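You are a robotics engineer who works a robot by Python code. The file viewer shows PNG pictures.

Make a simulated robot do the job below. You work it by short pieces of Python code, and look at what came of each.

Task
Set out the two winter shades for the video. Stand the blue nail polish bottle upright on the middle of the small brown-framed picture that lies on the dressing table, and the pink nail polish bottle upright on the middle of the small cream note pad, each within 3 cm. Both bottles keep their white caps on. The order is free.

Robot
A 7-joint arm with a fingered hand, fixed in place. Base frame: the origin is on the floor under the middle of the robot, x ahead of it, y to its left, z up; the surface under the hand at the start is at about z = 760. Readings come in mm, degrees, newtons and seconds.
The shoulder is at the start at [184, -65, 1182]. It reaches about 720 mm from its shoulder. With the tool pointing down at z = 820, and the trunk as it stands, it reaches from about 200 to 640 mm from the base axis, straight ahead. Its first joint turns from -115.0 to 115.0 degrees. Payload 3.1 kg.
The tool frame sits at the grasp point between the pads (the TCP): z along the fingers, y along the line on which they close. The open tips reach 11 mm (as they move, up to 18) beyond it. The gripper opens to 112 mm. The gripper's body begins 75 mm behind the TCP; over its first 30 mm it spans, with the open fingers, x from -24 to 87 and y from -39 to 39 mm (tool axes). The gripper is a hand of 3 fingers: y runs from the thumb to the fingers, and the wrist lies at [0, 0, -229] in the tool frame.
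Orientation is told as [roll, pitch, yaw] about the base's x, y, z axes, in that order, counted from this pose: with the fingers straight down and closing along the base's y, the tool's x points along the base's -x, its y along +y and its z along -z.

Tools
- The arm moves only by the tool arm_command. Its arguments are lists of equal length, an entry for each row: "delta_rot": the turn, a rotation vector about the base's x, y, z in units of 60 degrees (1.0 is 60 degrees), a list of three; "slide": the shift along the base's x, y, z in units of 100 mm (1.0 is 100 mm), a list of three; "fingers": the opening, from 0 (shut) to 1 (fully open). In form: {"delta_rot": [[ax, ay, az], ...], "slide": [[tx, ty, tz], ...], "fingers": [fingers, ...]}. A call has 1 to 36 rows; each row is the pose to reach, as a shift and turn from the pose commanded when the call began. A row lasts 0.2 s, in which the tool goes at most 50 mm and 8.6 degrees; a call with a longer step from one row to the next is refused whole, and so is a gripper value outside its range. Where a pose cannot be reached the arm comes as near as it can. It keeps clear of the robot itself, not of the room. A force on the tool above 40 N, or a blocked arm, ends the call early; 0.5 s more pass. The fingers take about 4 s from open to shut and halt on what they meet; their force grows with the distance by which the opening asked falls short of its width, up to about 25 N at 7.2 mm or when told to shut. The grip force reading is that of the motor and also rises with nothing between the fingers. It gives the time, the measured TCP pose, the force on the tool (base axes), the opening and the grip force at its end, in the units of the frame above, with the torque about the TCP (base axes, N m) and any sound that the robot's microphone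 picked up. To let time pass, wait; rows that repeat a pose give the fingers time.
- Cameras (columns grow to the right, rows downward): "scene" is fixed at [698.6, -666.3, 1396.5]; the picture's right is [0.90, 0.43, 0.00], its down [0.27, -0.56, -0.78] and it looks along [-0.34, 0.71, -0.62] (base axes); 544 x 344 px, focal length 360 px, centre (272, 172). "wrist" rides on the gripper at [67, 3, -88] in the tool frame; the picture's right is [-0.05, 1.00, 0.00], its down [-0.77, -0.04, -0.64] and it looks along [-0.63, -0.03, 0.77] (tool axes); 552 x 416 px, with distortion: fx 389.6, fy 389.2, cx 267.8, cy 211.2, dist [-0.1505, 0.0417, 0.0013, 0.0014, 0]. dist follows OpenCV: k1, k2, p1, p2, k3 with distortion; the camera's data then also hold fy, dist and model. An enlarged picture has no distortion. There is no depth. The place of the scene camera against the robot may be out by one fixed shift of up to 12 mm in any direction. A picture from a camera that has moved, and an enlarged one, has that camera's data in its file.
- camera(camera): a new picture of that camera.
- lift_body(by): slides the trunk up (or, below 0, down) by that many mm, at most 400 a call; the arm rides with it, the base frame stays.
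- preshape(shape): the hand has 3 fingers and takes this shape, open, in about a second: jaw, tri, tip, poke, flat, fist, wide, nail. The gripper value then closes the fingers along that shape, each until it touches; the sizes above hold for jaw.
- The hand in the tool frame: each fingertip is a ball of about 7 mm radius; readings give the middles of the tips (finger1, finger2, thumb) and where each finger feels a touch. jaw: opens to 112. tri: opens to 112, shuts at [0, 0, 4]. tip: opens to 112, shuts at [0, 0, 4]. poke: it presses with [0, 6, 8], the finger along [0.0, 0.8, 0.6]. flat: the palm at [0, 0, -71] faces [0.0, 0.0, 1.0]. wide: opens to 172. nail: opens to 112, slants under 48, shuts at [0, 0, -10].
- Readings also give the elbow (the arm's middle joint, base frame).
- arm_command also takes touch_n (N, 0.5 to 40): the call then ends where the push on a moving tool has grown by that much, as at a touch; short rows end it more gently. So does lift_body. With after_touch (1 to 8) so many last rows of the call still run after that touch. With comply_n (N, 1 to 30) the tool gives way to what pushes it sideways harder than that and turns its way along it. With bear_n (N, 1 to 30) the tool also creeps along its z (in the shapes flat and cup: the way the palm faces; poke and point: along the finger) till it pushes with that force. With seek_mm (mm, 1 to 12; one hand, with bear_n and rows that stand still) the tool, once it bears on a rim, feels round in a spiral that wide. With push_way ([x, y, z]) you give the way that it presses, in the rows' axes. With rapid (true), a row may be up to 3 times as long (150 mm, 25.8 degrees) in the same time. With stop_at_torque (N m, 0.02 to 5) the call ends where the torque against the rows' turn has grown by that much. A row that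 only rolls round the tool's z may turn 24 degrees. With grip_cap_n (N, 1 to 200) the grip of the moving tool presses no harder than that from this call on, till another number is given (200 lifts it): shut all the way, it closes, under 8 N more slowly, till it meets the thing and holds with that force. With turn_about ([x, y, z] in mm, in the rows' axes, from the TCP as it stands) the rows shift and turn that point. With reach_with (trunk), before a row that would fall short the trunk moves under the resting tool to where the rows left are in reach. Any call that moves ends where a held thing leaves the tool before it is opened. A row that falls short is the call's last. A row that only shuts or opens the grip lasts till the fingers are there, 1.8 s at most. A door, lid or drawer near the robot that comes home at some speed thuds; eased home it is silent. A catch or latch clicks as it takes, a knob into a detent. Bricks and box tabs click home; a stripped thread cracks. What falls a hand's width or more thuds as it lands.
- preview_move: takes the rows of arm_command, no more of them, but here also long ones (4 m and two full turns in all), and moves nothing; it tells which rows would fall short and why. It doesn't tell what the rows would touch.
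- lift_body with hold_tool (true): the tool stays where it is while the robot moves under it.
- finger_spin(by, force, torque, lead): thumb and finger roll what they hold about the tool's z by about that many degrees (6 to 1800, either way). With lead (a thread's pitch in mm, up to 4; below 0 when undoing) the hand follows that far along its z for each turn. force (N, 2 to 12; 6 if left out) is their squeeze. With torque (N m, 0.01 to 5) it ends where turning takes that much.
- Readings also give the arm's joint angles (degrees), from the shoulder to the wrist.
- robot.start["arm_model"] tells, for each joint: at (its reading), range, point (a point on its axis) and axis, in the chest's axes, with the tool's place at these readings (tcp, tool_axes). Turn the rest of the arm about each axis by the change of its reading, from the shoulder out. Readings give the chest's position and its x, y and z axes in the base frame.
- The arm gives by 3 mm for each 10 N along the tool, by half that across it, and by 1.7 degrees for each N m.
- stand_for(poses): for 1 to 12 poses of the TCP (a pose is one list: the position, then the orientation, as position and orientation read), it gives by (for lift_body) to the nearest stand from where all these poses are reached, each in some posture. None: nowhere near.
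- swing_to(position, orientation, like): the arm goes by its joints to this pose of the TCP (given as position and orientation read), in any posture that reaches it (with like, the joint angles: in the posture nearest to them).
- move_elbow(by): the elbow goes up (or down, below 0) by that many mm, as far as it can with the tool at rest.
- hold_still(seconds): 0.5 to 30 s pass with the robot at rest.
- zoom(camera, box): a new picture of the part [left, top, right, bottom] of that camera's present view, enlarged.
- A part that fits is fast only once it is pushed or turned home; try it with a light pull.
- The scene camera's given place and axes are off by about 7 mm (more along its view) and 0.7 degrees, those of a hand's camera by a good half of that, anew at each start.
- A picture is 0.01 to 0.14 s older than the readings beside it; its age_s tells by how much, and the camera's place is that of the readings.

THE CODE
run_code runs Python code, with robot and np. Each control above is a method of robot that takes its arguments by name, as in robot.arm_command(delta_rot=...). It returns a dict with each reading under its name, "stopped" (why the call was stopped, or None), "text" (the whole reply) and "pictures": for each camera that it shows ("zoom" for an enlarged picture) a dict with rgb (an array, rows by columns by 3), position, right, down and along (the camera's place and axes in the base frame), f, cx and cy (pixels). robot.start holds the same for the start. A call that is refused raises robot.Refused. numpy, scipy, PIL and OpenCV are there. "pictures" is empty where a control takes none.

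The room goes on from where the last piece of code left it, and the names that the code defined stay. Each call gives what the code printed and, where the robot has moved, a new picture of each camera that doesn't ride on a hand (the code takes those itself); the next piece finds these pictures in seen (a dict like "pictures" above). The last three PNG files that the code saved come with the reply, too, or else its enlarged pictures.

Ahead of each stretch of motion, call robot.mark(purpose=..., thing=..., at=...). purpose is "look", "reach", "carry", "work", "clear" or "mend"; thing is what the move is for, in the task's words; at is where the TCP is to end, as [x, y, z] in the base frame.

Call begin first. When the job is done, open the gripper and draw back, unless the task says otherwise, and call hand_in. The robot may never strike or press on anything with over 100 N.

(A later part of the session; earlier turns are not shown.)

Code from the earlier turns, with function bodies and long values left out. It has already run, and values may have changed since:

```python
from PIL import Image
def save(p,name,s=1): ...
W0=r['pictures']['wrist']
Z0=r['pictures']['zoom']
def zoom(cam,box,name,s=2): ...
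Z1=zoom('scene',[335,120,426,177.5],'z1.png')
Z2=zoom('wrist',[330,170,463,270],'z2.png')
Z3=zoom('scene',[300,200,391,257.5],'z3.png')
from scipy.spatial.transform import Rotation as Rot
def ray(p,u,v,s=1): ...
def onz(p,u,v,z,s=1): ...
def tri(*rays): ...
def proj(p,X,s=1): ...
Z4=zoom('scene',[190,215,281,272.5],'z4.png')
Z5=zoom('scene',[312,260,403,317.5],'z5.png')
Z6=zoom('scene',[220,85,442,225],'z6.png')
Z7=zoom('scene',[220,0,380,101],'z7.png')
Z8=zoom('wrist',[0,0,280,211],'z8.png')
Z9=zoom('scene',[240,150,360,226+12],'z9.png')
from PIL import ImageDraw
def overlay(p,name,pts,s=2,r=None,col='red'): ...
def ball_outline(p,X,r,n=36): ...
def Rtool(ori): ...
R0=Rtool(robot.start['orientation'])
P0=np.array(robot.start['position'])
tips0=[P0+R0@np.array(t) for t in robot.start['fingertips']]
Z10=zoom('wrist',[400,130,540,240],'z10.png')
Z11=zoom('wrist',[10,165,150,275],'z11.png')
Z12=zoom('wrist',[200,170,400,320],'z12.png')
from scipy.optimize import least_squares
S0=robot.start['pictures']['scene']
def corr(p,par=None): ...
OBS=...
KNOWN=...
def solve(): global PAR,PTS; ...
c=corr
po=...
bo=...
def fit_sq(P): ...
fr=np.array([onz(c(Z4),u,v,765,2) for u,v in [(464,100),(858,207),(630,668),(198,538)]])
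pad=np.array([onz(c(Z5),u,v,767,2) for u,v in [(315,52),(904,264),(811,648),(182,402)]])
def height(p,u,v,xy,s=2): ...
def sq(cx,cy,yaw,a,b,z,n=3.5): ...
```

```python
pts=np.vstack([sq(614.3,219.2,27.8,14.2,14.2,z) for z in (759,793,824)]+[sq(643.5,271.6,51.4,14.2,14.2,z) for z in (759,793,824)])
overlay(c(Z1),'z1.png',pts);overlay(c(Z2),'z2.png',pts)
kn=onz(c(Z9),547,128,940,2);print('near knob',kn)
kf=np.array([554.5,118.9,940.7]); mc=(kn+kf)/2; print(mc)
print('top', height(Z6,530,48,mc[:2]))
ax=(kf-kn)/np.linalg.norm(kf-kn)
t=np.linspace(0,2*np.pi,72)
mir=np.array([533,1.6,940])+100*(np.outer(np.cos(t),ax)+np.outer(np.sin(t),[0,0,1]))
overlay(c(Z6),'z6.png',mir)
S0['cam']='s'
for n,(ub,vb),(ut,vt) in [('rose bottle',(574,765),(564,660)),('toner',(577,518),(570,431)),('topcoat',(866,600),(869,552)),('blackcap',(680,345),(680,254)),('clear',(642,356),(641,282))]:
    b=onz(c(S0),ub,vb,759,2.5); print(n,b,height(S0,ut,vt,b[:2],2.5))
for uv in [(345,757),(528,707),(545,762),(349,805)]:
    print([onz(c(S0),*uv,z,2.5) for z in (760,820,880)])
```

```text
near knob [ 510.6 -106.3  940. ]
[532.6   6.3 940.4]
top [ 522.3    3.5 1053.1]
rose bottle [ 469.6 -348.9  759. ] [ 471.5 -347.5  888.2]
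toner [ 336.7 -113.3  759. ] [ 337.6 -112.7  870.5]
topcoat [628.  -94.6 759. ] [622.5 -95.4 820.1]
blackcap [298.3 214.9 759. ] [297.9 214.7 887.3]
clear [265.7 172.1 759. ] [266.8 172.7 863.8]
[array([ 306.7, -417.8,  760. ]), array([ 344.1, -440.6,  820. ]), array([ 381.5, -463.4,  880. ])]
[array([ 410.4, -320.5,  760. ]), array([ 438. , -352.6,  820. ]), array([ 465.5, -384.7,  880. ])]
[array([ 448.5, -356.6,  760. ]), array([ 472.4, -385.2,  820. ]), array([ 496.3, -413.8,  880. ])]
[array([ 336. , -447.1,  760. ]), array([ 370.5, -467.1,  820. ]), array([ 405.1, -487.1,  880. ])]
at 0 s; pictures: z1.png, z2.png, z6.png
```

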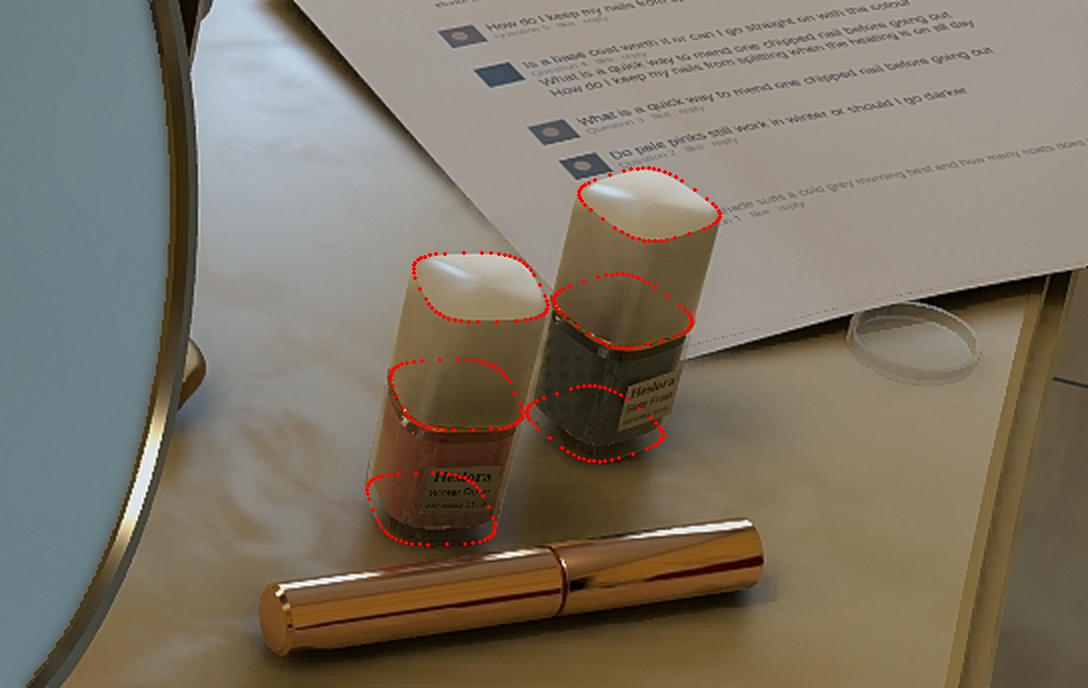

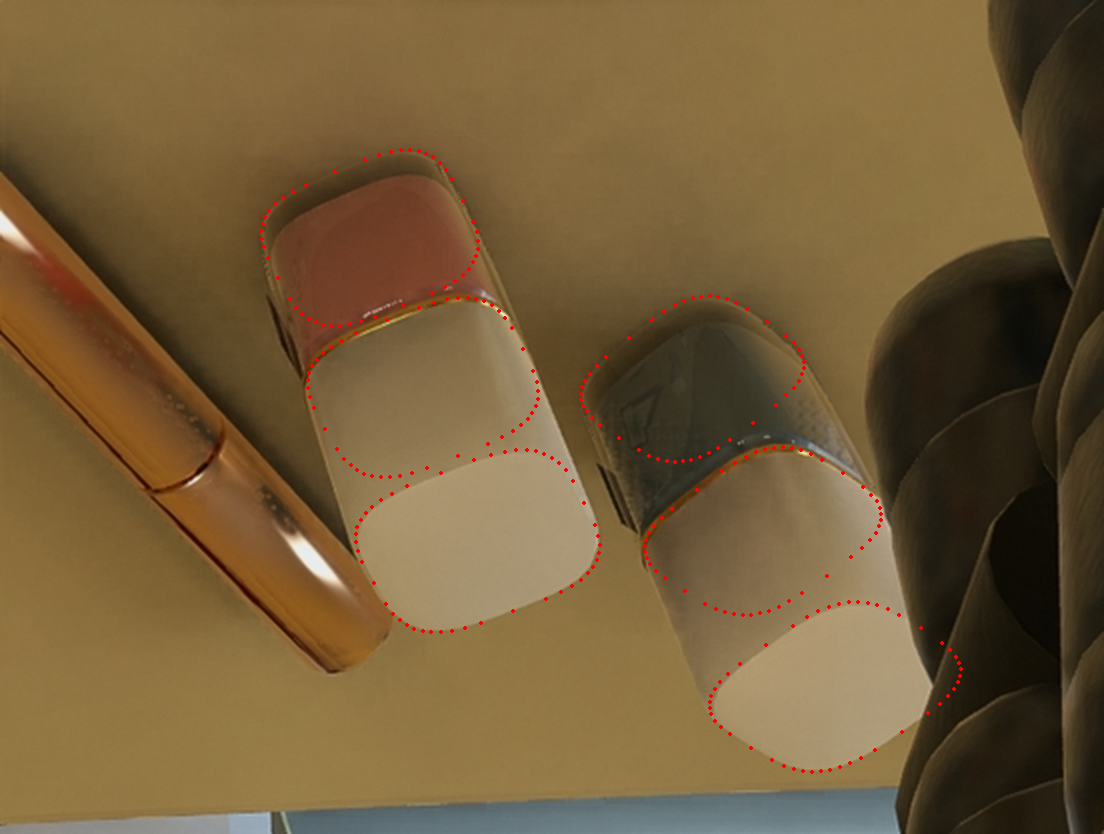

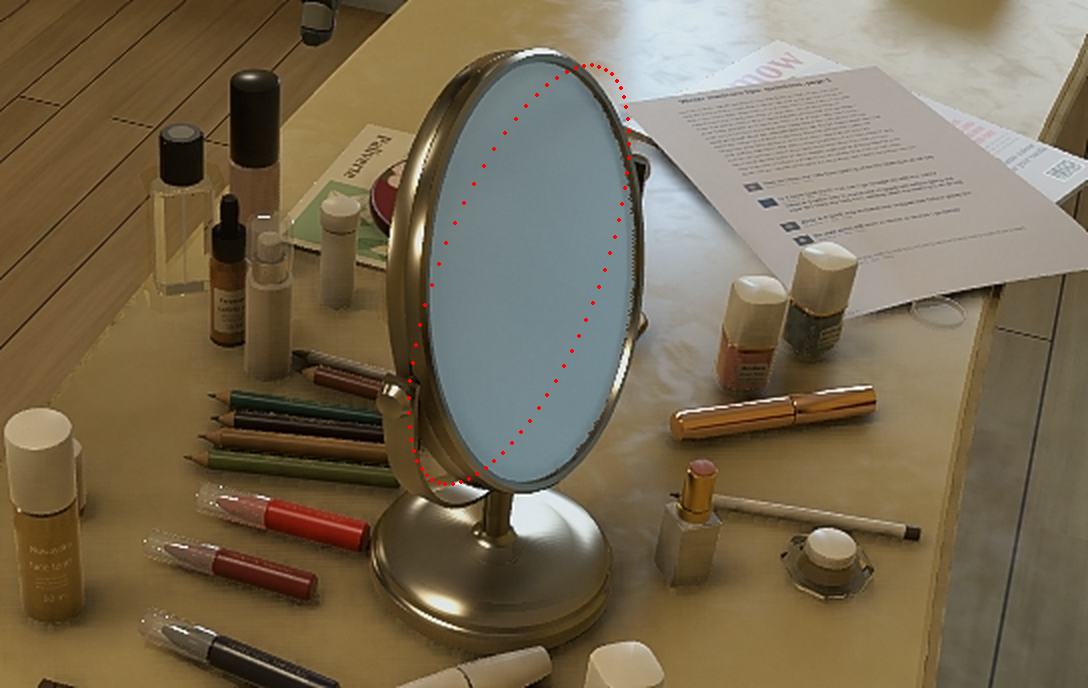

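```python
# mirror glass outline fit
gl=[(540,62),(575,75),(610,125),(630,200),(631,290),(612,380),(575,455),(520,483),(470,450),(440,380),(429,280),(437,190),(465,115),(500,75)]
def mirror_frame(yaw,tilt):
    a=np.array([-np.sin(np.radians(yaw)),np.cos(np.radians(yaw)),0]); n=np.array([np.cos(np.radians(yaw))*np.cos(np.radians(tilt)),np.sin(np.radians(yaw))*np.cos(np.radians(tilt)),np.sin(np.radians(tilt))])
    return a,np.cross(n,a),n
MC=np.array([533,2.,940.5])
def res(x):
    a,b,n=mirror_frame(x[0],x[1]); C=MC+n*x[3]; r=[]
    for u,v in gl:
        o,d=ray(c(Z6),u,v,2); X=o+d*((C-o)@n)/(d@n); r.append(np.linalg.norm(X-C)-x[2])
    return r+[(x[0]+10.5)]
s=least_squares(res,[-10,18,90,6]);print(s.x,s.fun)
MA,MB,MN=mirror_frame(*s.x[:2])
def Rg(yaw,tilt): return Rot.from_euler('xyz',[0,-tilt,yaw],degrees=True)
print(Rtool([0,-20,28]))
for tilt in (15,20,25,30,35):
    r=robot.stand_for(poses=[[614,219,782,0,-tilt,27.8],[643,271,782,0,-tilt,51.4],[683,-212,790,0,-tilt,-8],[410,-220,788,0,-tilt,10],[660,0,1050,0,-tilt,5]])
    print(tilt,r['text'])
```

```text
[-8.7 18.4 95.4  6.7] [ 1.6  2.1  2.1  1.8 -0.4 -2.9 -1.8 -3.  -3.3 -2.8 -1.2  2.4  3.2  2.3
  1.8]
[[-0.8 -0.5  0.3]
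 [-0.4  0.9  0.2]
 [-0.3  0.  -0.9]]
15 by: None
20 by: None
25 by: None
30 by: -200.0
35 by: -100.0
at 0 s; pictures: scene
```

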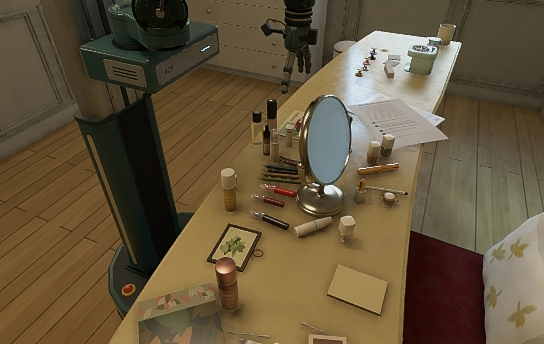

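```python
for name,p,yaws in [('pink',[614,219,782],[27.8]),('blue',[643,271,782],[51.4,40,30]),('pad',[683,-212,790],[-19,-8,5]),('pad-8',[675,-209,790],[-19]),('pic',[410,-220,788],[10,-20,30]),('mid',[660,0,1050],[0])]:
  for yaw in yaws:
    print(name,yaw,[(tilt,robot.stand_for(poses=[p+[0,-tilt,yaw]])['by']) for tilt in (10,15,20,25,30,35,40,45)])
def rows_for(poses,P,Rm):
    return dict(delta_rot=[((R*Rm.inv()).as_rotvec(degrees=True)/60).tolist() for p,R,f in poses],slide=[((np.array(p)-P)/100).tolist() for p,R,f in poses],fingers=[float(f) for p,R,f in poses])
r=robot.preview_move(**rows_for([([480,200,1000],Rg(15,15),.5),([614,219,860],Rg(28,30),.4),([614,219,782],Rg(28,30),.4)],P0,Rg(0,0)))
print(r['text'])
```

```text
pink 27.8 [(10, None), (15, -200.0), (20, -200.0), (25, -200.0), (30, -200.0), (35, -200.0), (40, -100.0), (45, -100.0)]
blue 51.4 [(10, None), (15, None), (20, None), (25, None), (30, -200.0), (35, -200.0), (40, -200.0), (45, -200.0)]
blue 40 [(10, None), (15, None), (20, None), (25, None), (30, -200.0), (35, -200.0), (40, -200.0), (45, -200.0)]
blue 30 [(10, None), (15, None), (20, None), (25, None), (30, -200.0), (35, -200.0), (40, -200.0), (45, -200.0)]
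pad -19 [(10, None), (15, -200.0), (20, -200.0), (25, -200.0), (30, -200.0), (35, -200.0), (40, -100.0), (45, -100.0)]
pad -8 [(10, None), (15, -200.0), (20, -200.0), (25, -200.0), (30, -200.0), (35, -200.0), (40, -100.0), (45, -100.0)]
pad 5 [(10, None), (15, None), (20, -200.0), (25, -200.0), (30, -200.0), (35, -200.0), (40, -200.0), (45, -200.0)]
pad-8 -19 [(10, None), (15, -200.0), (20, -200.0), (25, -200.0), (30, -200.0), (35, -200.0), (40, -100.0), (45, -100.0)]
pic 10 [(10, 0.0), (15, 0.0), (20, 0.0), (25, 0.0), (30, 0.0), (35, 0.0), (40, 0.0), (45, 0.0)]
pic -20 [(10, 0.0), (15, 0.0), (20, 0.0), (25, 0.0), (30, 0.0), (35, 0.0), (40, 0.0), (45, 0.0)]
pic 30 [(10, 0.0), (15, 0.0), (20, 0.0), (25, 0.0), (30, 0.0), (35, 0.0), (40, 0.0), (45, 0.0)]
mid 0 [(10, 100.0), (15, 100.0), (20, 100.0), (25, 0.0), (30, 0.0), (35, 0.0), (40, 0.0), (45, 0.0)]
every row is in reach
fingertips at the last pose, as now bent (base frame): [[578.0, 269.0, 773.0], [593.0, 277.0, 783.0], [643.0, 163.0, 779.0]]
at 0 s; pictures: scene
```

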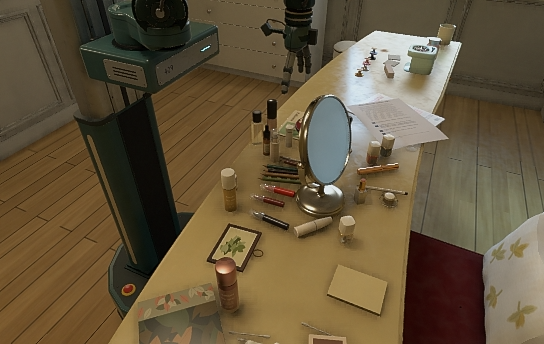

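```python
for dz in (0,100,150,200):
  for tilt in (20,25,30):
    for name,p,yaw in [('pink',[614,219,782],27.8),('blue',[643,271,782],51.4),('pad',[683,-212,790],-5)]:
        p=np.array(p,float)+[0,0,dz]
        r=robot.preview_move(**rows_for([([480,200*np.sign(p[1]),1000+dz/2],Rg(yaw/2,15),.5),(p+[0,0,80],Rg(yaw,tilt),.4),(p,Rg(yaw,tilt),.4)],P0,Rg(0,0)))
        print(dz,tilt,name,[l for l in r['text'].split('\n') if not l.startswith('fingertips')])
print(r.keys())
```

```text
0 20 pink ['every row is in reach']
0 20 blue ["would fall short: row 3 (row 3: the arm can't take that pose from this posture; short by 21.0 mm and 0.0 degrees; the last pose is in reach with the trunk moved by -50.0 mm; with reach_with the robot looks for a place from which the rows are in reach)"]
0 20 pad ["would fall short: row 3 (row 3: the arm can't take that pose from this posture; short by 37.0 mm and 0.0 degrees; the last pose is in reach with the trunk moved by -100.0 mm; with reach_with the robot looks for a place from which the rows are in reach)"]
0 25 pink ['every row is in reach']
0 25 blue ['every row is in reach']
0 25 pad ["would fall short: row 3 (row 3: the arm can't take that pose from this posture; short by 4.0 mm and 0.0 degrees; the last pose is in reach with the trunk moved by -50.0 mm; with reach_with the robot looks for a place from which the rows are in reach)"]
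0 30 pink ['every row is in reach']
0 30 blue ['every row is in reach']
0 30 pad ['every row is in reach']
100 20 pink ['every row is in reach']
100 20 blue ['every row is in reach']
100 20 pad ['every row is in reach']
100 25 pink ['every row is in reach']
100 25 blue ['every row is in reach']
100 25 pad ['every row is in reach']
100 30 pink ['every row is in reach']
100 30 blue ['every row is in reach']
100 30 pad ['every row is in reach']
150 20 pink ['every row is in reach']
150 20 blue ['every row is in reach']
150 20 pad ['every row is in reach']
150 25 pink ['every row is in reach']
150 25 blue ['every row is in reach']
150 25 pad ['every row is in reach']
150 30 pink ['every row is in reach']
150 30 blue ['every row is in reach']
150 30 pad ['every row is in reach']
200 20 pink ['every row is in reach']
200 20 blue ['every row is in reach']
200 20 pad ['every row is in reach']
200 25 pink ['every row is in reach']
200 25 blue ['every row is in reach']
200 25 pad ['every row is in reach']
200 30 pink ['every row is in reach']
200 30 blue ['every row is in reach']
200 30 pad ['every row is in reach']
dict_keys(['stopped', 'text', 'every row is in reach', 'fingertips at the last pose, as now bent (base frame)', 'pictures'])
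at 0 s; pictures: scene
```

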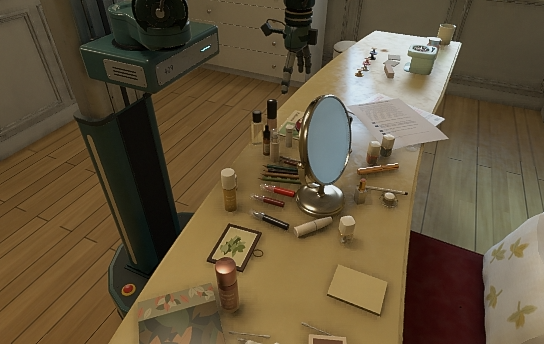

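```python
from scipy.interpolate import PchipInterpolator, CubicSpline
from scipy.spatial import cKDTree
MA,MB,MN=mirror_frame(-10.3,18.5)
def mirror_pts():
    P=[]
    for r_ in np.arange(0,103,6):
        for t in np.linspace(0,2*np.pi,int(r_)+4):
            for n in (-8,8): P.append(MC+r_*(np.cos(t)*MA+np.sin(t)*MB)+n*MN)
    for t in np.linspace(0,np.pi,60): P.append(MC+112*(np.cos(t)*MA-np.sin(t)*np.array([0,0,1])))
    for sg in (1,-1):
        for t in np.linspace(0,2*np.pi,12):
            for l,rr in ((112,13),(124,8)): P.append(MC+sg*l*MA+rr*(np.cos(t)*MN+np.sin(t)*MB))
    for t in np.linspace(0,2*np.pi,60): P.append([533+60*np.cos(t),2+60*np.sin(t),775])
    return np.array(P)
def cyl(x,y,r,top):
    return np.array([[x+r*np.cos(t),y+r*np.sin(t),z] for t in np.linspace(0,2*np.pi,20) for z in np.linspace(760,top,20)]+[[x,y,top]])
OB={'mirror':mirror_pts(),'rose':cyl(470,-348,21,890),'toner':cyl(337,-113,19,872),'topcoat':cyl(625,-95,18,825),'black':cyl(298,215,18,890),'clear':cyl(266,172,20,866),'grp':np.vstack([cyl(345,100,30,870),cyl(365,205,15,835)]),'lipstick':cyl(620,52,15,835)}
TREE={k:cKDTree(v) for k,v in OB.items()}
def spheres(p,R,f,held=False,tilt=20,zs=1101):
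    M=R.as_matrix()@np.diag([-1.,1,-1]); g=f*56+7; S=[]
    for z in np.linspace(4,-70,7):
        y=g+(max(g,30)-g+0)*min(1,(4-z)/35) if z>-35 else max(g,30)+(30-max(g,30))*(-35-z)/35
        S+=[('finger',[10,y,z],10),('finger',[-10,y,z],10),('thumb',[0,-y,z],10)]
    for z in (-95,-115,-135,-155,-175): S.append(('hand',[0,0,z],39 if z>-140 else 36))
    S+=[('box',[-38,0,-100],22),('box',[-38,0,-125],22),('cam',[72,3,-100],25),('cam',[50,3,-115],22)]
    S+=[('wrist',[0,0,-205],45),('wrist',[0,0,-229],50)]
    S=[(n,p+M@np.array(x,float),r_) for n,x,r_ in S]
    if held: S+=[('bottle',p+np.array([0,0,z]),19) for z in (-8,10,30)]
    w=p+M@np.array([0,0,-229.]); a=np.degrees(np.arctan2(w[1],w[0]-61))
    for q in np.arange(-60,61,10):
        if q>max(a,-25)+5 or q<min(a-30,-30): continue
        sh=np.array([61+140*np.cos(np.radians(q)),140*np.sin(np.radians(q)),zs]); d=np.linalg.norm(w-sh)
        if d>466: continue
        e=(w-sh)/d; up=np.array([0,0,1.])-e*e[2]; up/=np.linalg.norm(up); l=(238**2-229.6**2+d*d)/(2*d); el=sh+e*l+up*np.sqrt(238**2-l*l)
        S+=[('forearm',w+(el-w)*t,48) for t in np.linspace(0.1,1,8)]
    return S
def clearance(poses,held=False,verbose=True):
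    best={}
    for i,(p,R,f) in enumerate(poses):
        S=spheres(np.array(p,float),R,f,held); X=np.array([s[1] for s in S]); rr=np.array([s[2] for s in S])
        for k,T in TREE.items():
            d=T.query(X)[0]-rr
            for j in np.where(d<70)[0]:
                key=(k,S[j][0])
                if key not in best or d[j]<best[key][0]: best[key]=(round(float(d[j])),i)
    if verbose: print(sorted(best.items(),key=lambda kv:kv[1])[:10])
    return best
def path(wps,vmax=38,wmax=6,acc=10):
    # wps rows: x,y,z,yaw,tilt,fingers ; smooth spline, eased start and end
    W=np.array(wps,float); s=np.r_[0,np.cumsum(np.maximum(np.linalg.norm(np.diff(W[:,:3],axis=0),axis=1),1e-3))]
    F=PchipInterpolator(s,W); u=np.linspace(0,s[-1],1000); D=F(u)
    dl=np.maximum(np.linalg.norm(np.diff(D[:,:3],axis=0),axis=1),np.linalg.norm(np.diff(D[:,3:5],axis=0),axis=1)*vmax/wmax)
    L=np.r_[0,np.cumsum(dl)]
    for n in range(1,200):
        v=np.minimum(vmax,acc*np.minimum(np.arange(n)+.6,np.arange(n)[::-1]+.6))
        if v.sum()>=L[-1]: break
    Q=F(np.interp(np.cumsum(v)*L[-1]/v.sum(),L,u))
    return [(q[:3],Rg(q[3],q[4]),float(np.clip(q[5],0,1))) for q in Q]
A=path([[410.4,103.1,926,0,0,1],[480,190,920,12,9,.75],[560,220,895,23,17,.52],[608,216,852,27.8,20,.42]]);print(len(A));clearance(A)
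B=path([[608,216,852,27.8,20,.42],[613,218.5,783,27.8,20,.4]]);clearance(B)
C=path([[613,218.5,783,27.8,20,.25],[615,218,850,27.8,20,.25],[650,185,980,22,20,.25],[690,20,1035,6,20,.25],[690,-160,950,-3,20,.25],[683,-212,830,-3,20,.25]]);print(len(C));clearance(C,True)
clearance(path([[683,-212,830,-3,20,.25],[683,-212,790,-3,20,.5]]))
for tilt in (15,20,25): clearance([([613,218.5,783],Rg(27.8,tilt),.4)]);clearance([([643,271,783],Rg(51.4,tilt),.4)])
```

```text
11
[(('mirror', 'cam'), (33, 10)), (('mirror', 'thumb'), (38, 5)), (('mirror', 'hand'), (38, 10)), (('mirror', 'box'), (52, 0)), (('mirror', 'wrist'), (62, 10)), (('mirror', 'forearm'), (65, 10)), (('grp', 'thumb'), (67, 1))]
[(('mirror', 'wrist'), (22, 4)), (('mirror', 'forearm'), (27, 4)), (('mirror', 'hand'), (30, 3)), (('mirror', 'cam'), (34, 0)), (('mirror', 'thumb'), (62, 0))]
23
[(('mirror', 'wrist'), (25, 0)), (('mirror', 'cam'), (28, 3)), (('mirror', 'forearm'), (29, 0)), (('mirror', 'hand'), (31, 0)), (('mirror', 'thumb'), (64, 3))]
[(('topcoat', 'finger'), (62, 3)), (('mirror', 'forearm'), (62, 3))]
[(('mirror', 'wrist'), (33, 0)), (('mirror', 'forearm'), (35, 0)), (('mirror', 'hand'), (40, 0)), (('mirror', 'cam'), (58, 0))]
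[(('mirror', 'forearm'), (54, 0))]
[(('mirror', 'wrist'), (22, 0)), (('mirror', 'forearm'), (27, 0)), (('mirror', 'hand'), (30, 0)), (('mirror', 'cam'), (60, 0))]
[(('mirror', 'forearm'), (44, 0)), (('mirror', 'wrist'), (56, 0))]
[(('mirror', 'wrist'), (14, 0)), (('mirror', 'hand'), (23, 0)), (('mirror', 'forearm'), (24, 0)), (('mirror', 'cam'), (61, 0))]
[(('mirror', 'forearm'), (30, 0)), (('mirror', 'wrist'), (37, 0)), (('mirror', 'hand'), (61, 0))]
at 0 s; pictures: none, as the robot has not moved
```

```python
robot.mark(purpose='reach',thing='pink nail polish bottle',at=[613,218.5,783])
last=robot.lift_body(by=-100); print(last['text'])
W1=robot.camera(camera='wrist')['pictures']['wrist'];W1['cam']='w';save(W1,'w1.png',2)
Z13=zoom('scene',[200,0,400,126],'z13.png');Z13['cam']='s'
P1=np.array(last['position']);R1=Rtool(last['orientation'])
tips1=[P1+R1@np.array(t) for t in last['fingertips']]
overlay(c(Z13),'z13.png',np.vstack([ball_outline(c(Z13),P1+R1@[0,0,-229],50)]+tips1))
```

```text
t: 1.7
position: [410.7, 102.3, 924.9]
orientation: [-0.1, 0.1, -0.1]
contact_force: [-0.8, -0.6, -0.1]
ft_torque: [0.0, 0.01, 0.03]
finger_gap: 112.1
grip_force: 0.0
shape: jaw
fingertips: [[9.5, 62.5, 5.1], [-10.2, 62.0, 5.3], [-0.1, -63.2, 4.0]]
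joint angles: [27.8, -64.4, 20.0, 121.3, -0.1, 38.7, -53.2]
elbow: [273.1, -1.8, 1310.9]
trunk travel left (down, up): [-679.0, 311.0]
chest position: [1.7, 0.6, 1102.5]
chest axes: [[1.0, 0.0, -0.0012], [0.0, 1.0, -0.0009], [0.0012, 0.0009, 1.0]]
z13.png {'f': 977.8, 'cx': 195.8, 'cy': 467.8} (344, 544, 3)
at 2 s; pictures: scene, w1.png, z13.png
```

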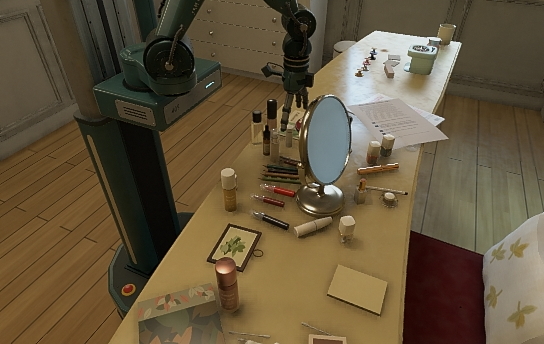

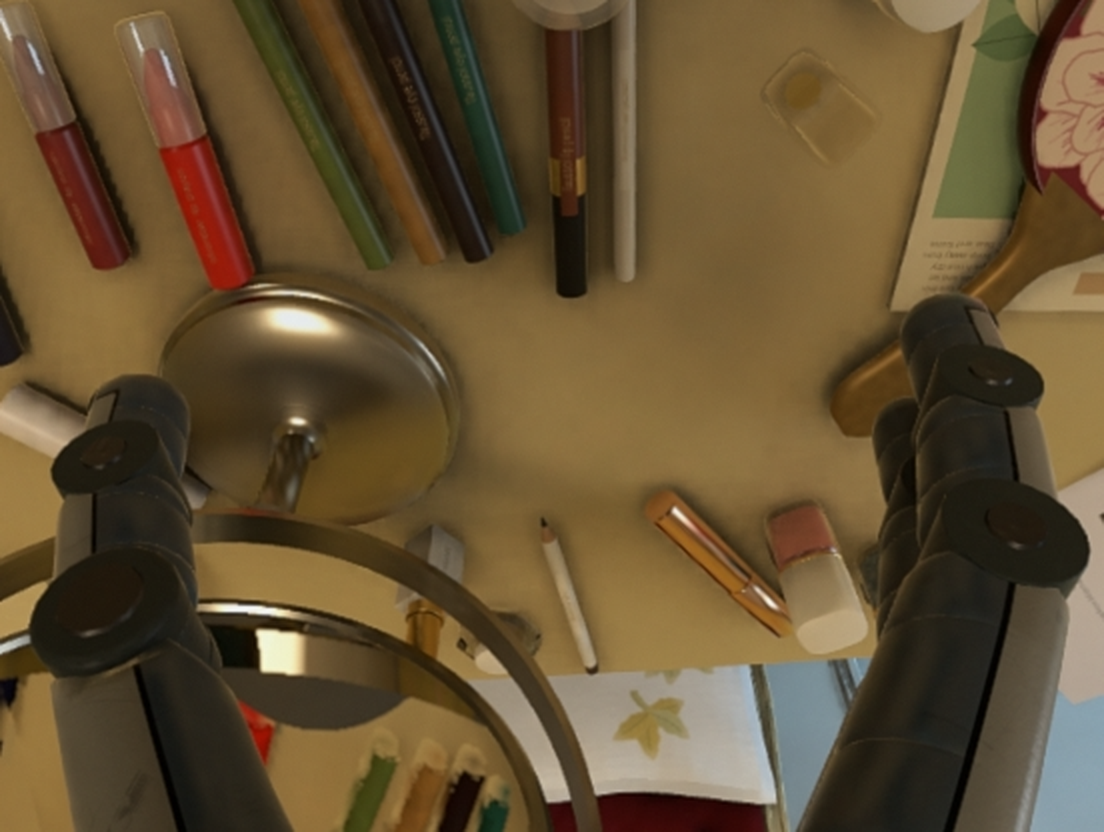

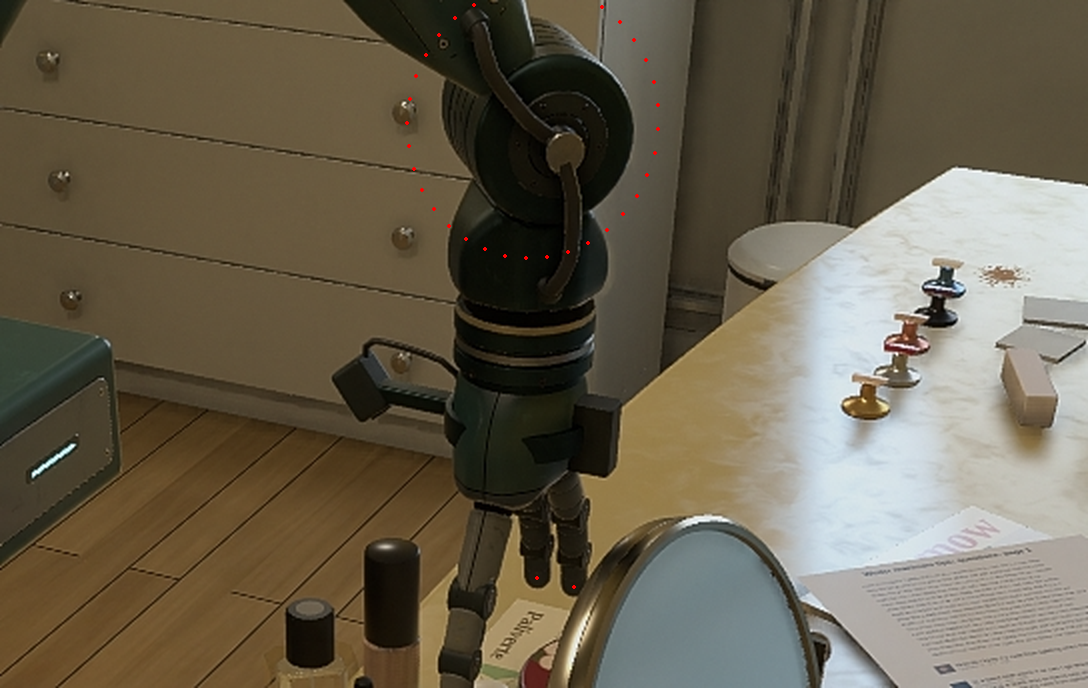

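```python
CMD=[np.array(last['position']),Rot.from_euler('xyz',last['orientation'],degrees=True)]
def show(r):
    print('\n'.join(l for l in r['text'].split('\n') if not l.startswith(('chest axes','trunk')))); print('stopped:',r['stopped'])
def go(poses,**kw):
    global last,CMD
    rows=rows_for(poses,*CMD)
    pv=robot.preview_move(**rows)
    if 'every row is in reach' not in pv['text']: print(pv['text']); raise RuntimeError('not in reach')
    last=robot.arm_command(**rows,**kw); show(last)
    if last['stopped']: CMD=[np.array(last['position']),Rot.from_euler('xyz',last['orientation'],degrees=True)]
    else: CMD=[np.array(poses[-1][0],float),poses[-1][1]]
    return last
def wrist(name):
    p=robot.camera(camera='wrist')['pictures']['wrist'];p['cam']='w';save(p,name,2);return p
def zoom(cam,box,name,s=2):
    p=robot.zoom(camera=cam,box=box)['pictures']['zoom'];p['cam']=cam[0]; save(p,name,s); return p
A=path([[*CMD[0],0,0,1],[480,190,920,12,9,.72],[560,222,895,23,17,.48],[610,217.5,852,27.8,20,.40]],vmax=28)
clearance(A)
go(A)
W2=wrist('w2.png')
overlay(c(W2),'w2.png',pts)
Z14=zoom('scene',[270,70,430,190],'z14.png')
```

```text
[(('mirror', 'cam'), (33, 12)), (('mirror', 'hand'), (40, 12)), (('mirror', 'thumb'), (41, 6)), (('mirror', 'box'), (51, 0)), (('mirror', 'wrist'), (64, 12)), (('mirror', 'forearm'), (65, 12)), (('grp', 'thumb'), (66, 1)), (('grp', 'finger'), (69, 0))]
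t: 5.4
position: [607.7, 217.5, 854.0]
orientation: [0.1, -20.1, 27.8]
contact_force: [0.5, -0.4, -0.2]
ft_torque: [0.04, 0.06, -0.03]
finger_gap: 45.5
grip_force: 0.2
shape: jaw
fingertips: [[10.7, 29.2, 3.9], [-10.1, 30.0, 4.1], [0.0, -30.6, 3.3]]
joint angles: [13.3, -45.2, 56.2, 78.3, -3.1, 25.4, -83.4]
elbow: [376.8, 82.7, 1207.5]
joints allow a turn about the tool's z of: [290.0, -90.0]
chest position: [1.8, 1.6, 1102.5]
stopped: None
at 5 s; pictures: scene, w2.png, z14.png
```

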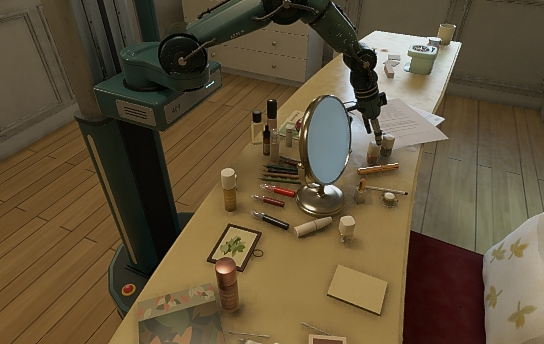

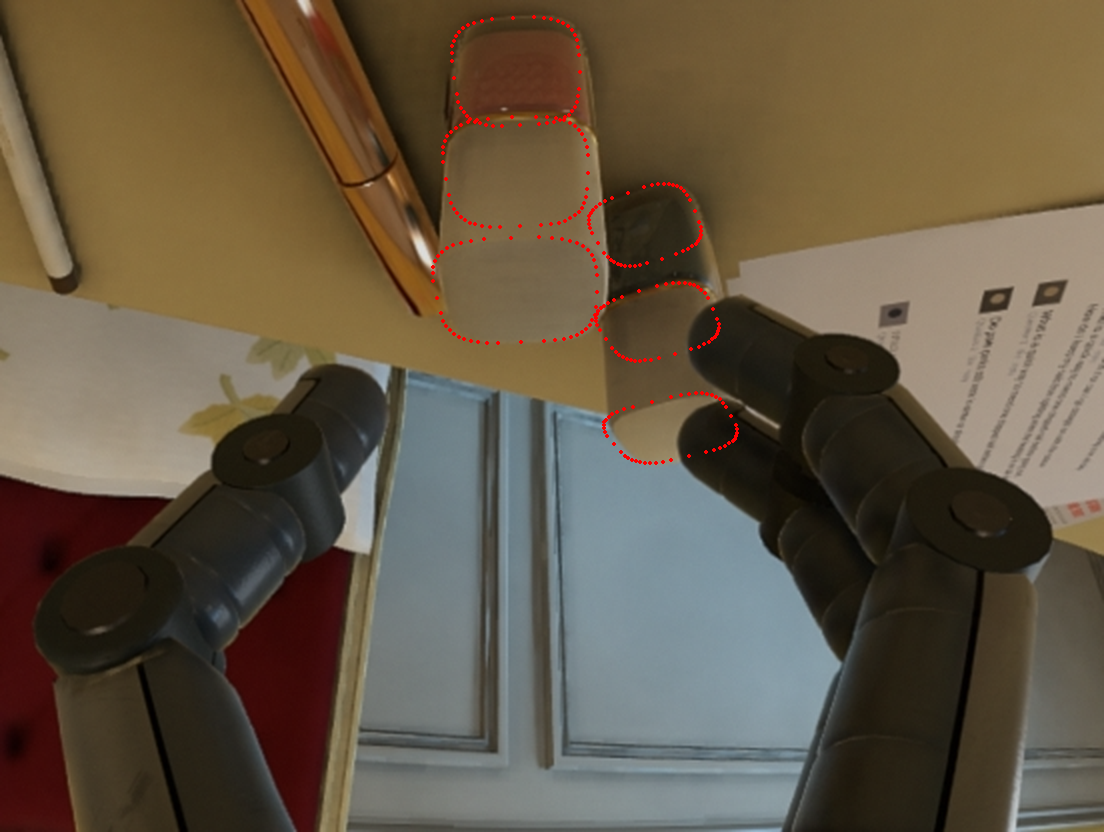

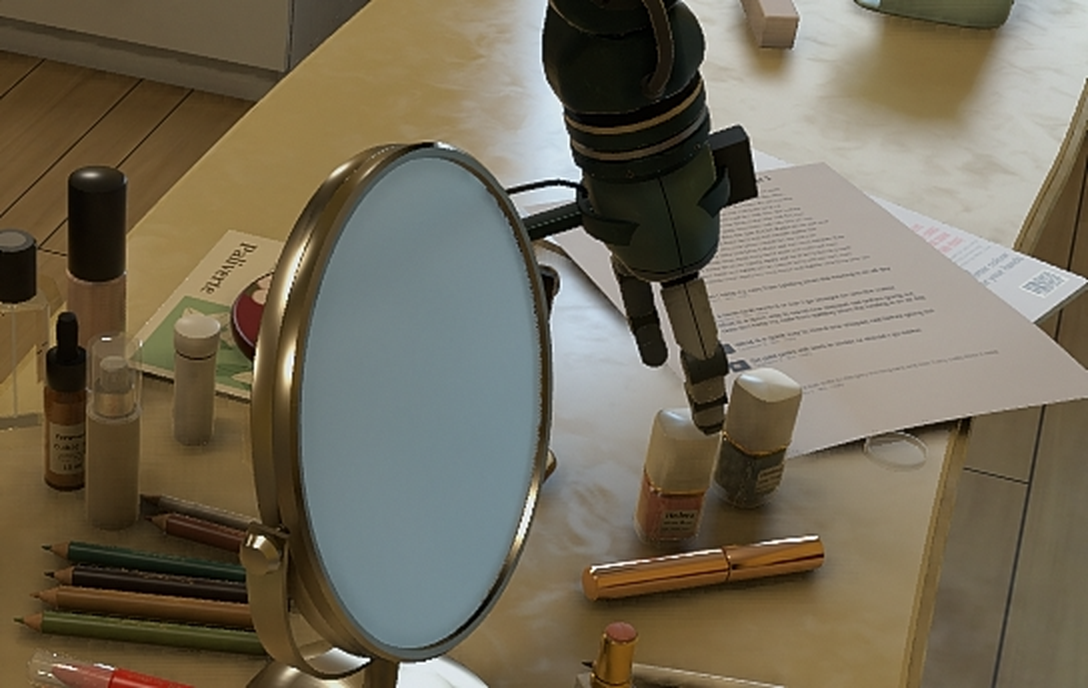

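```python
CMD[0]=np.array(last['position'])
B=path([[*CMD[0],27.8,20,.40],[612.4,219.7,832,27.8,20,.40],[612.6,219.8,783,27.8,20,.365]],vmax=18,acc=7)
go(B)
W3=wrist('w3.png')
pts=np.vstack([sq(613.7,220.4,27.8,14.2,14.2,z) for z in (759,793,824)]+[sq(643.2,272.3,51.4,14.2,14.2,z) for z in (759,793,824)])
overlay(c(W3),'w3.png',pts)
Z15=zoom('scene',[325,110,426,177.5],'z15.png')
```

```text
t: 7.2
position: [612.7, 219.4, 781.4]
orientation: [0.1, -20.0, 27.9]
contact_force: [0.0, 0.7, 0.1]
ft_torque: [0.04, -0.01, -0.01]
finger_gap: 41.1
grip_force: 0.1
shape: jaw
fingertips: [[9.9, 27.3, 3.5], [-10.1, 27.3, 3.8], [-0.1, -28.1, 3.0]]
joint angles: [10.4, -41.2, 69.3, 71.6, -2.9, 18.9, -84.4]
elbow: [394.4, 93.0, 1154.6]
joints allow a turn about the tool's z of: [290.0, -90.0]
chest position: [1.9, 1.6, 1102.5]
stopped: None
at 7 s; pictures: scene, w3.png, z15.png
```

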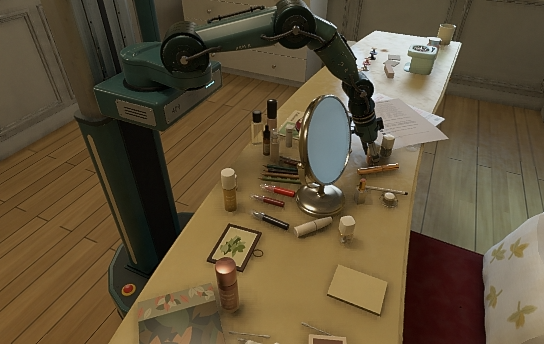

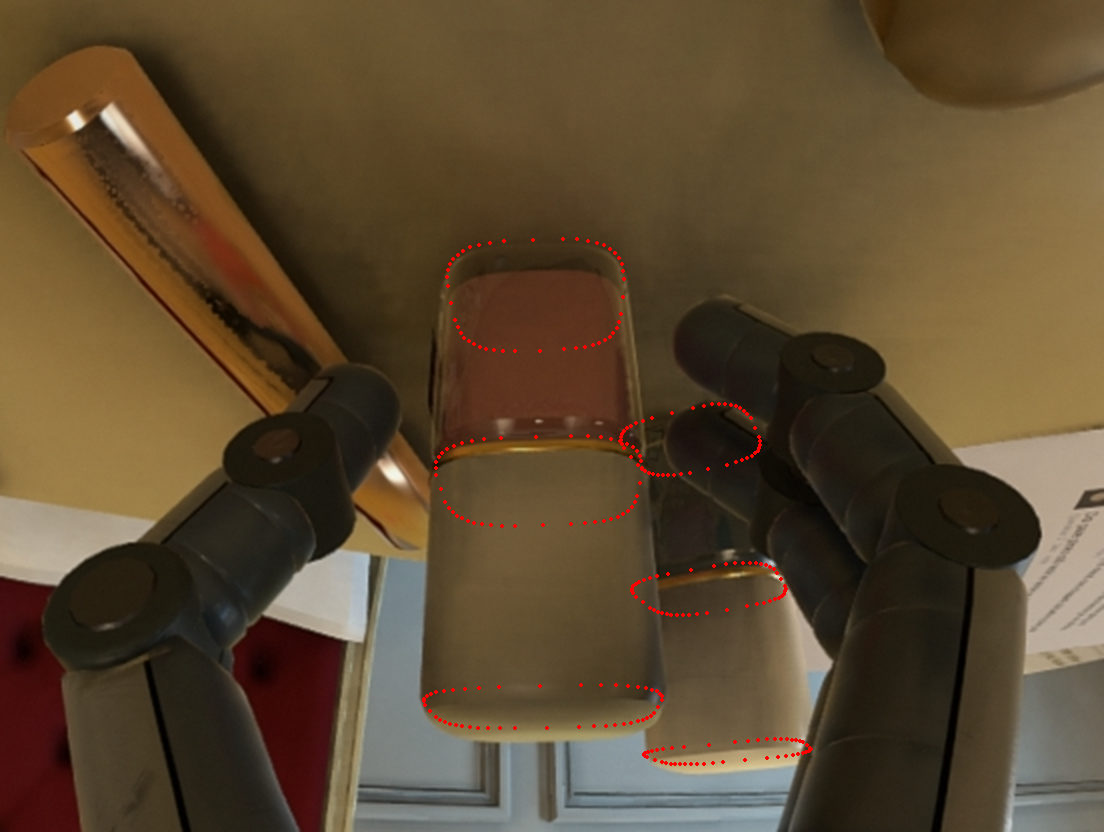

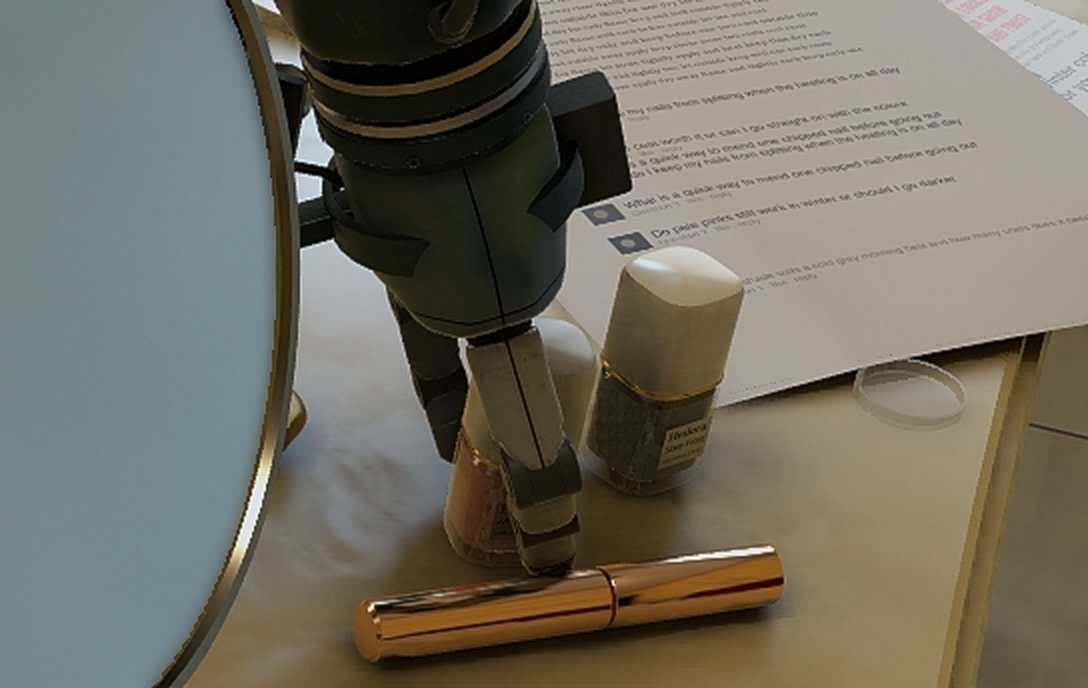

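```python
go([(CMD[0],CMD[1],0.0)],grip_cap_n=10)
W4=wrist('w4.png');overlay(c(W4),'w4.png',pts)
Z15=zoom('scene',[325,110,426,177.5],'z15.png');overlay(c(Z15),'z15.png',pts)
```

```text
t: 8.7
position: [612.9, 219.2, 781.4]
orientation: [0.1, -20.0, 27.9]
contact_force: [0.0, -0.5, -0.3]
mean force: [-0.18, 0.36, 0.0]
ft_torque: [-0.01, 0.03, 0.0]
finger_gap: 25.0
grip_force: 10.2
shape: jaw
fingertips: [[10.1, 20.4, 3.9], [-10.4, 18.3, 3.8], [-0.3, -19.3, 3.1]]
touch: [[8.4, 15.4, 5.3], [-8.1, 14.0, 3.7], [0.2, -14.5, 4.3]]
joint angles: [10.4, -41.2, 69.3, 71.6, -2.9, 18.9, -84.4]
elbow: [394.4, 93.0, 1154.6]
joints allow a turn about the tool's z of: [290.0, -90.0]
chest position: [2.0, 1.6, 1102.5]
stopped: None
at 9 s; pictures: scene, w4.png, z15.png
```

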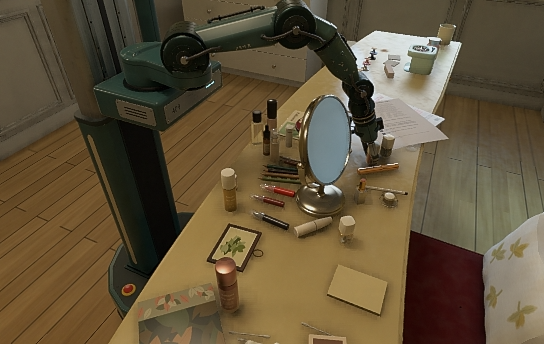

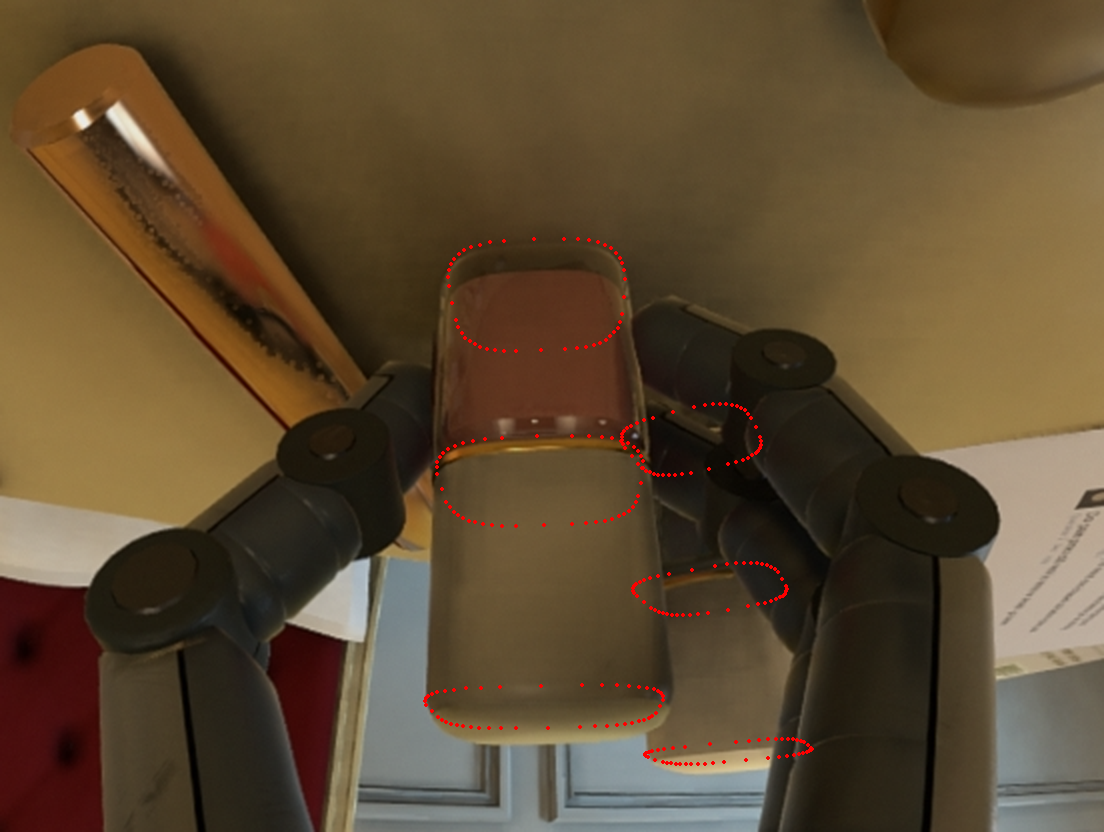

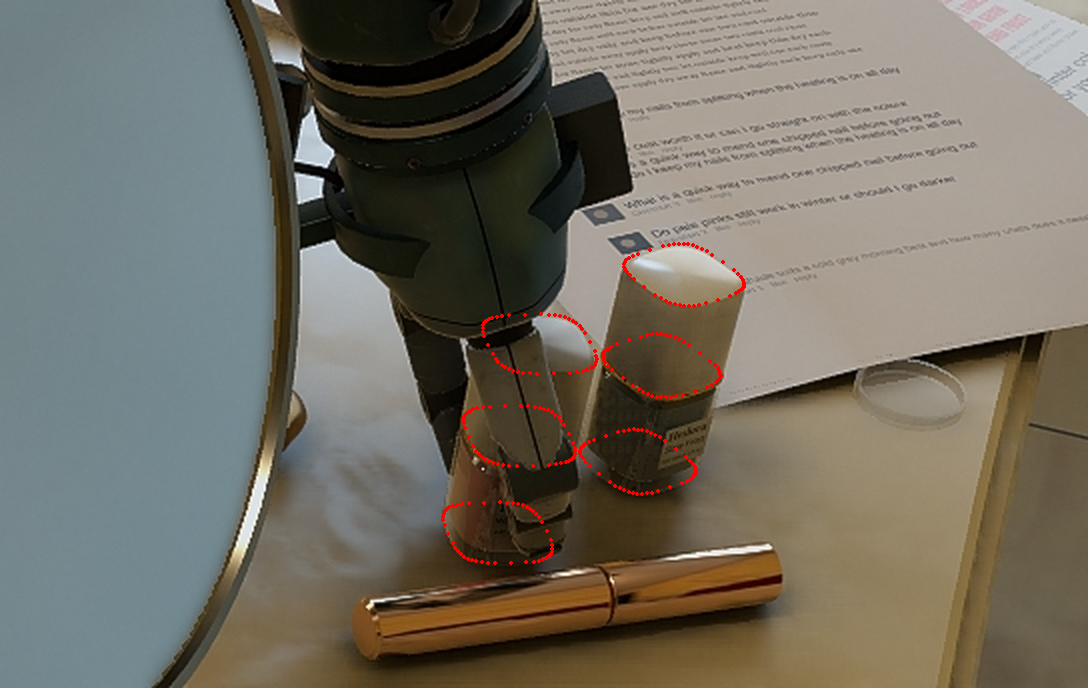

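```python
GP=np.array(last['position']); GR=Rtool(last['orientation'])
CMD[0]=GP.copy()
robot.mark(purpose='carry',thing='pink nail polish bottle',at=[682.5,-212,789])
C=path([[*GP,27.8,20,0],[614,219,850,27.8,20,0],[650,185,975,21,20,0],[690,20,1035,5,20,0],[690,-160,955,-4,20,0],[682.5,-212,845,-5,20,0]],vmax=36,acc=8);print(len(C));clearance(C,True)
print(robot.preview_move(**rows_for(C+[([682.5,-212,785],Rg(-5,20),0)],*CMD))['text'])
go(C)
W5=wrist('w5.png')
def held_pts(base):
    Pn=np.array(last['position']);Rn=Rtool(last['orientation']); return (base-GP)@GR@Rn.T+Pn
def edges(Q): return np.vstack([np.linspace(Q[i],Q[(i+1)%len(Q)],15) for i in range(len(Q))])
hp=np.vstack([held_pts(pts[:144]),edges(pad),pad.mean(0)])
overlay(c(W5),'w5.png',hp)
Z16=zoom('scene',[290,200,450,320],'z16.png');overlay(c(Z16),'z16.png',hp)
```

```text
25
[(('mirror', 'wrist'), (24, 0)), (('mirror', 'forearm'), (28, 0)), (('mirror', 'cam'), (28, 4)), (('mirror', 'hand'), (31, 0)), (('mirror', 'thumb'), (64, 4))]
every row is in reach
fingertips at the last pose, as now bent (base frame): [[676.0, -192.0, 779.0], [695.0, -195.0, 786.0], [682.0, -231.0, 783.0]]
t: 14.5
position: [681.4, -214.1, 845.3]
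orientation: [0.1, -20.1, -4.7]
contact_force: [0.2, 0.1, -0.1]
ft_torque: [0.03, -0.03, -0.01]
finger_gap: 25.0
grip_force: 10.1
shape: jaw
fingertips: [[10.1, 20.4, 3.9], [-10.4, 18.3, 3.8], [-0.3, -19.3, 3.1]]
touch: [[8.2, 16.0, 5.2], [-8.1, 14.1, 3.4], [0.5, -13.8, 2.5]]
joint angles: [30.2, -12.2, 69.2, 53.0, 7.3, 38.4, -108.2]
elbow: [400.7, -142.7, 1154.5]
joints allow a turn about the tool's z of: [290.0, -70.0]
chest position: [3.0, -0.3, 1102.0]
stopped: None
at 15 s; pictures: scene, w5.png, z16.png
```

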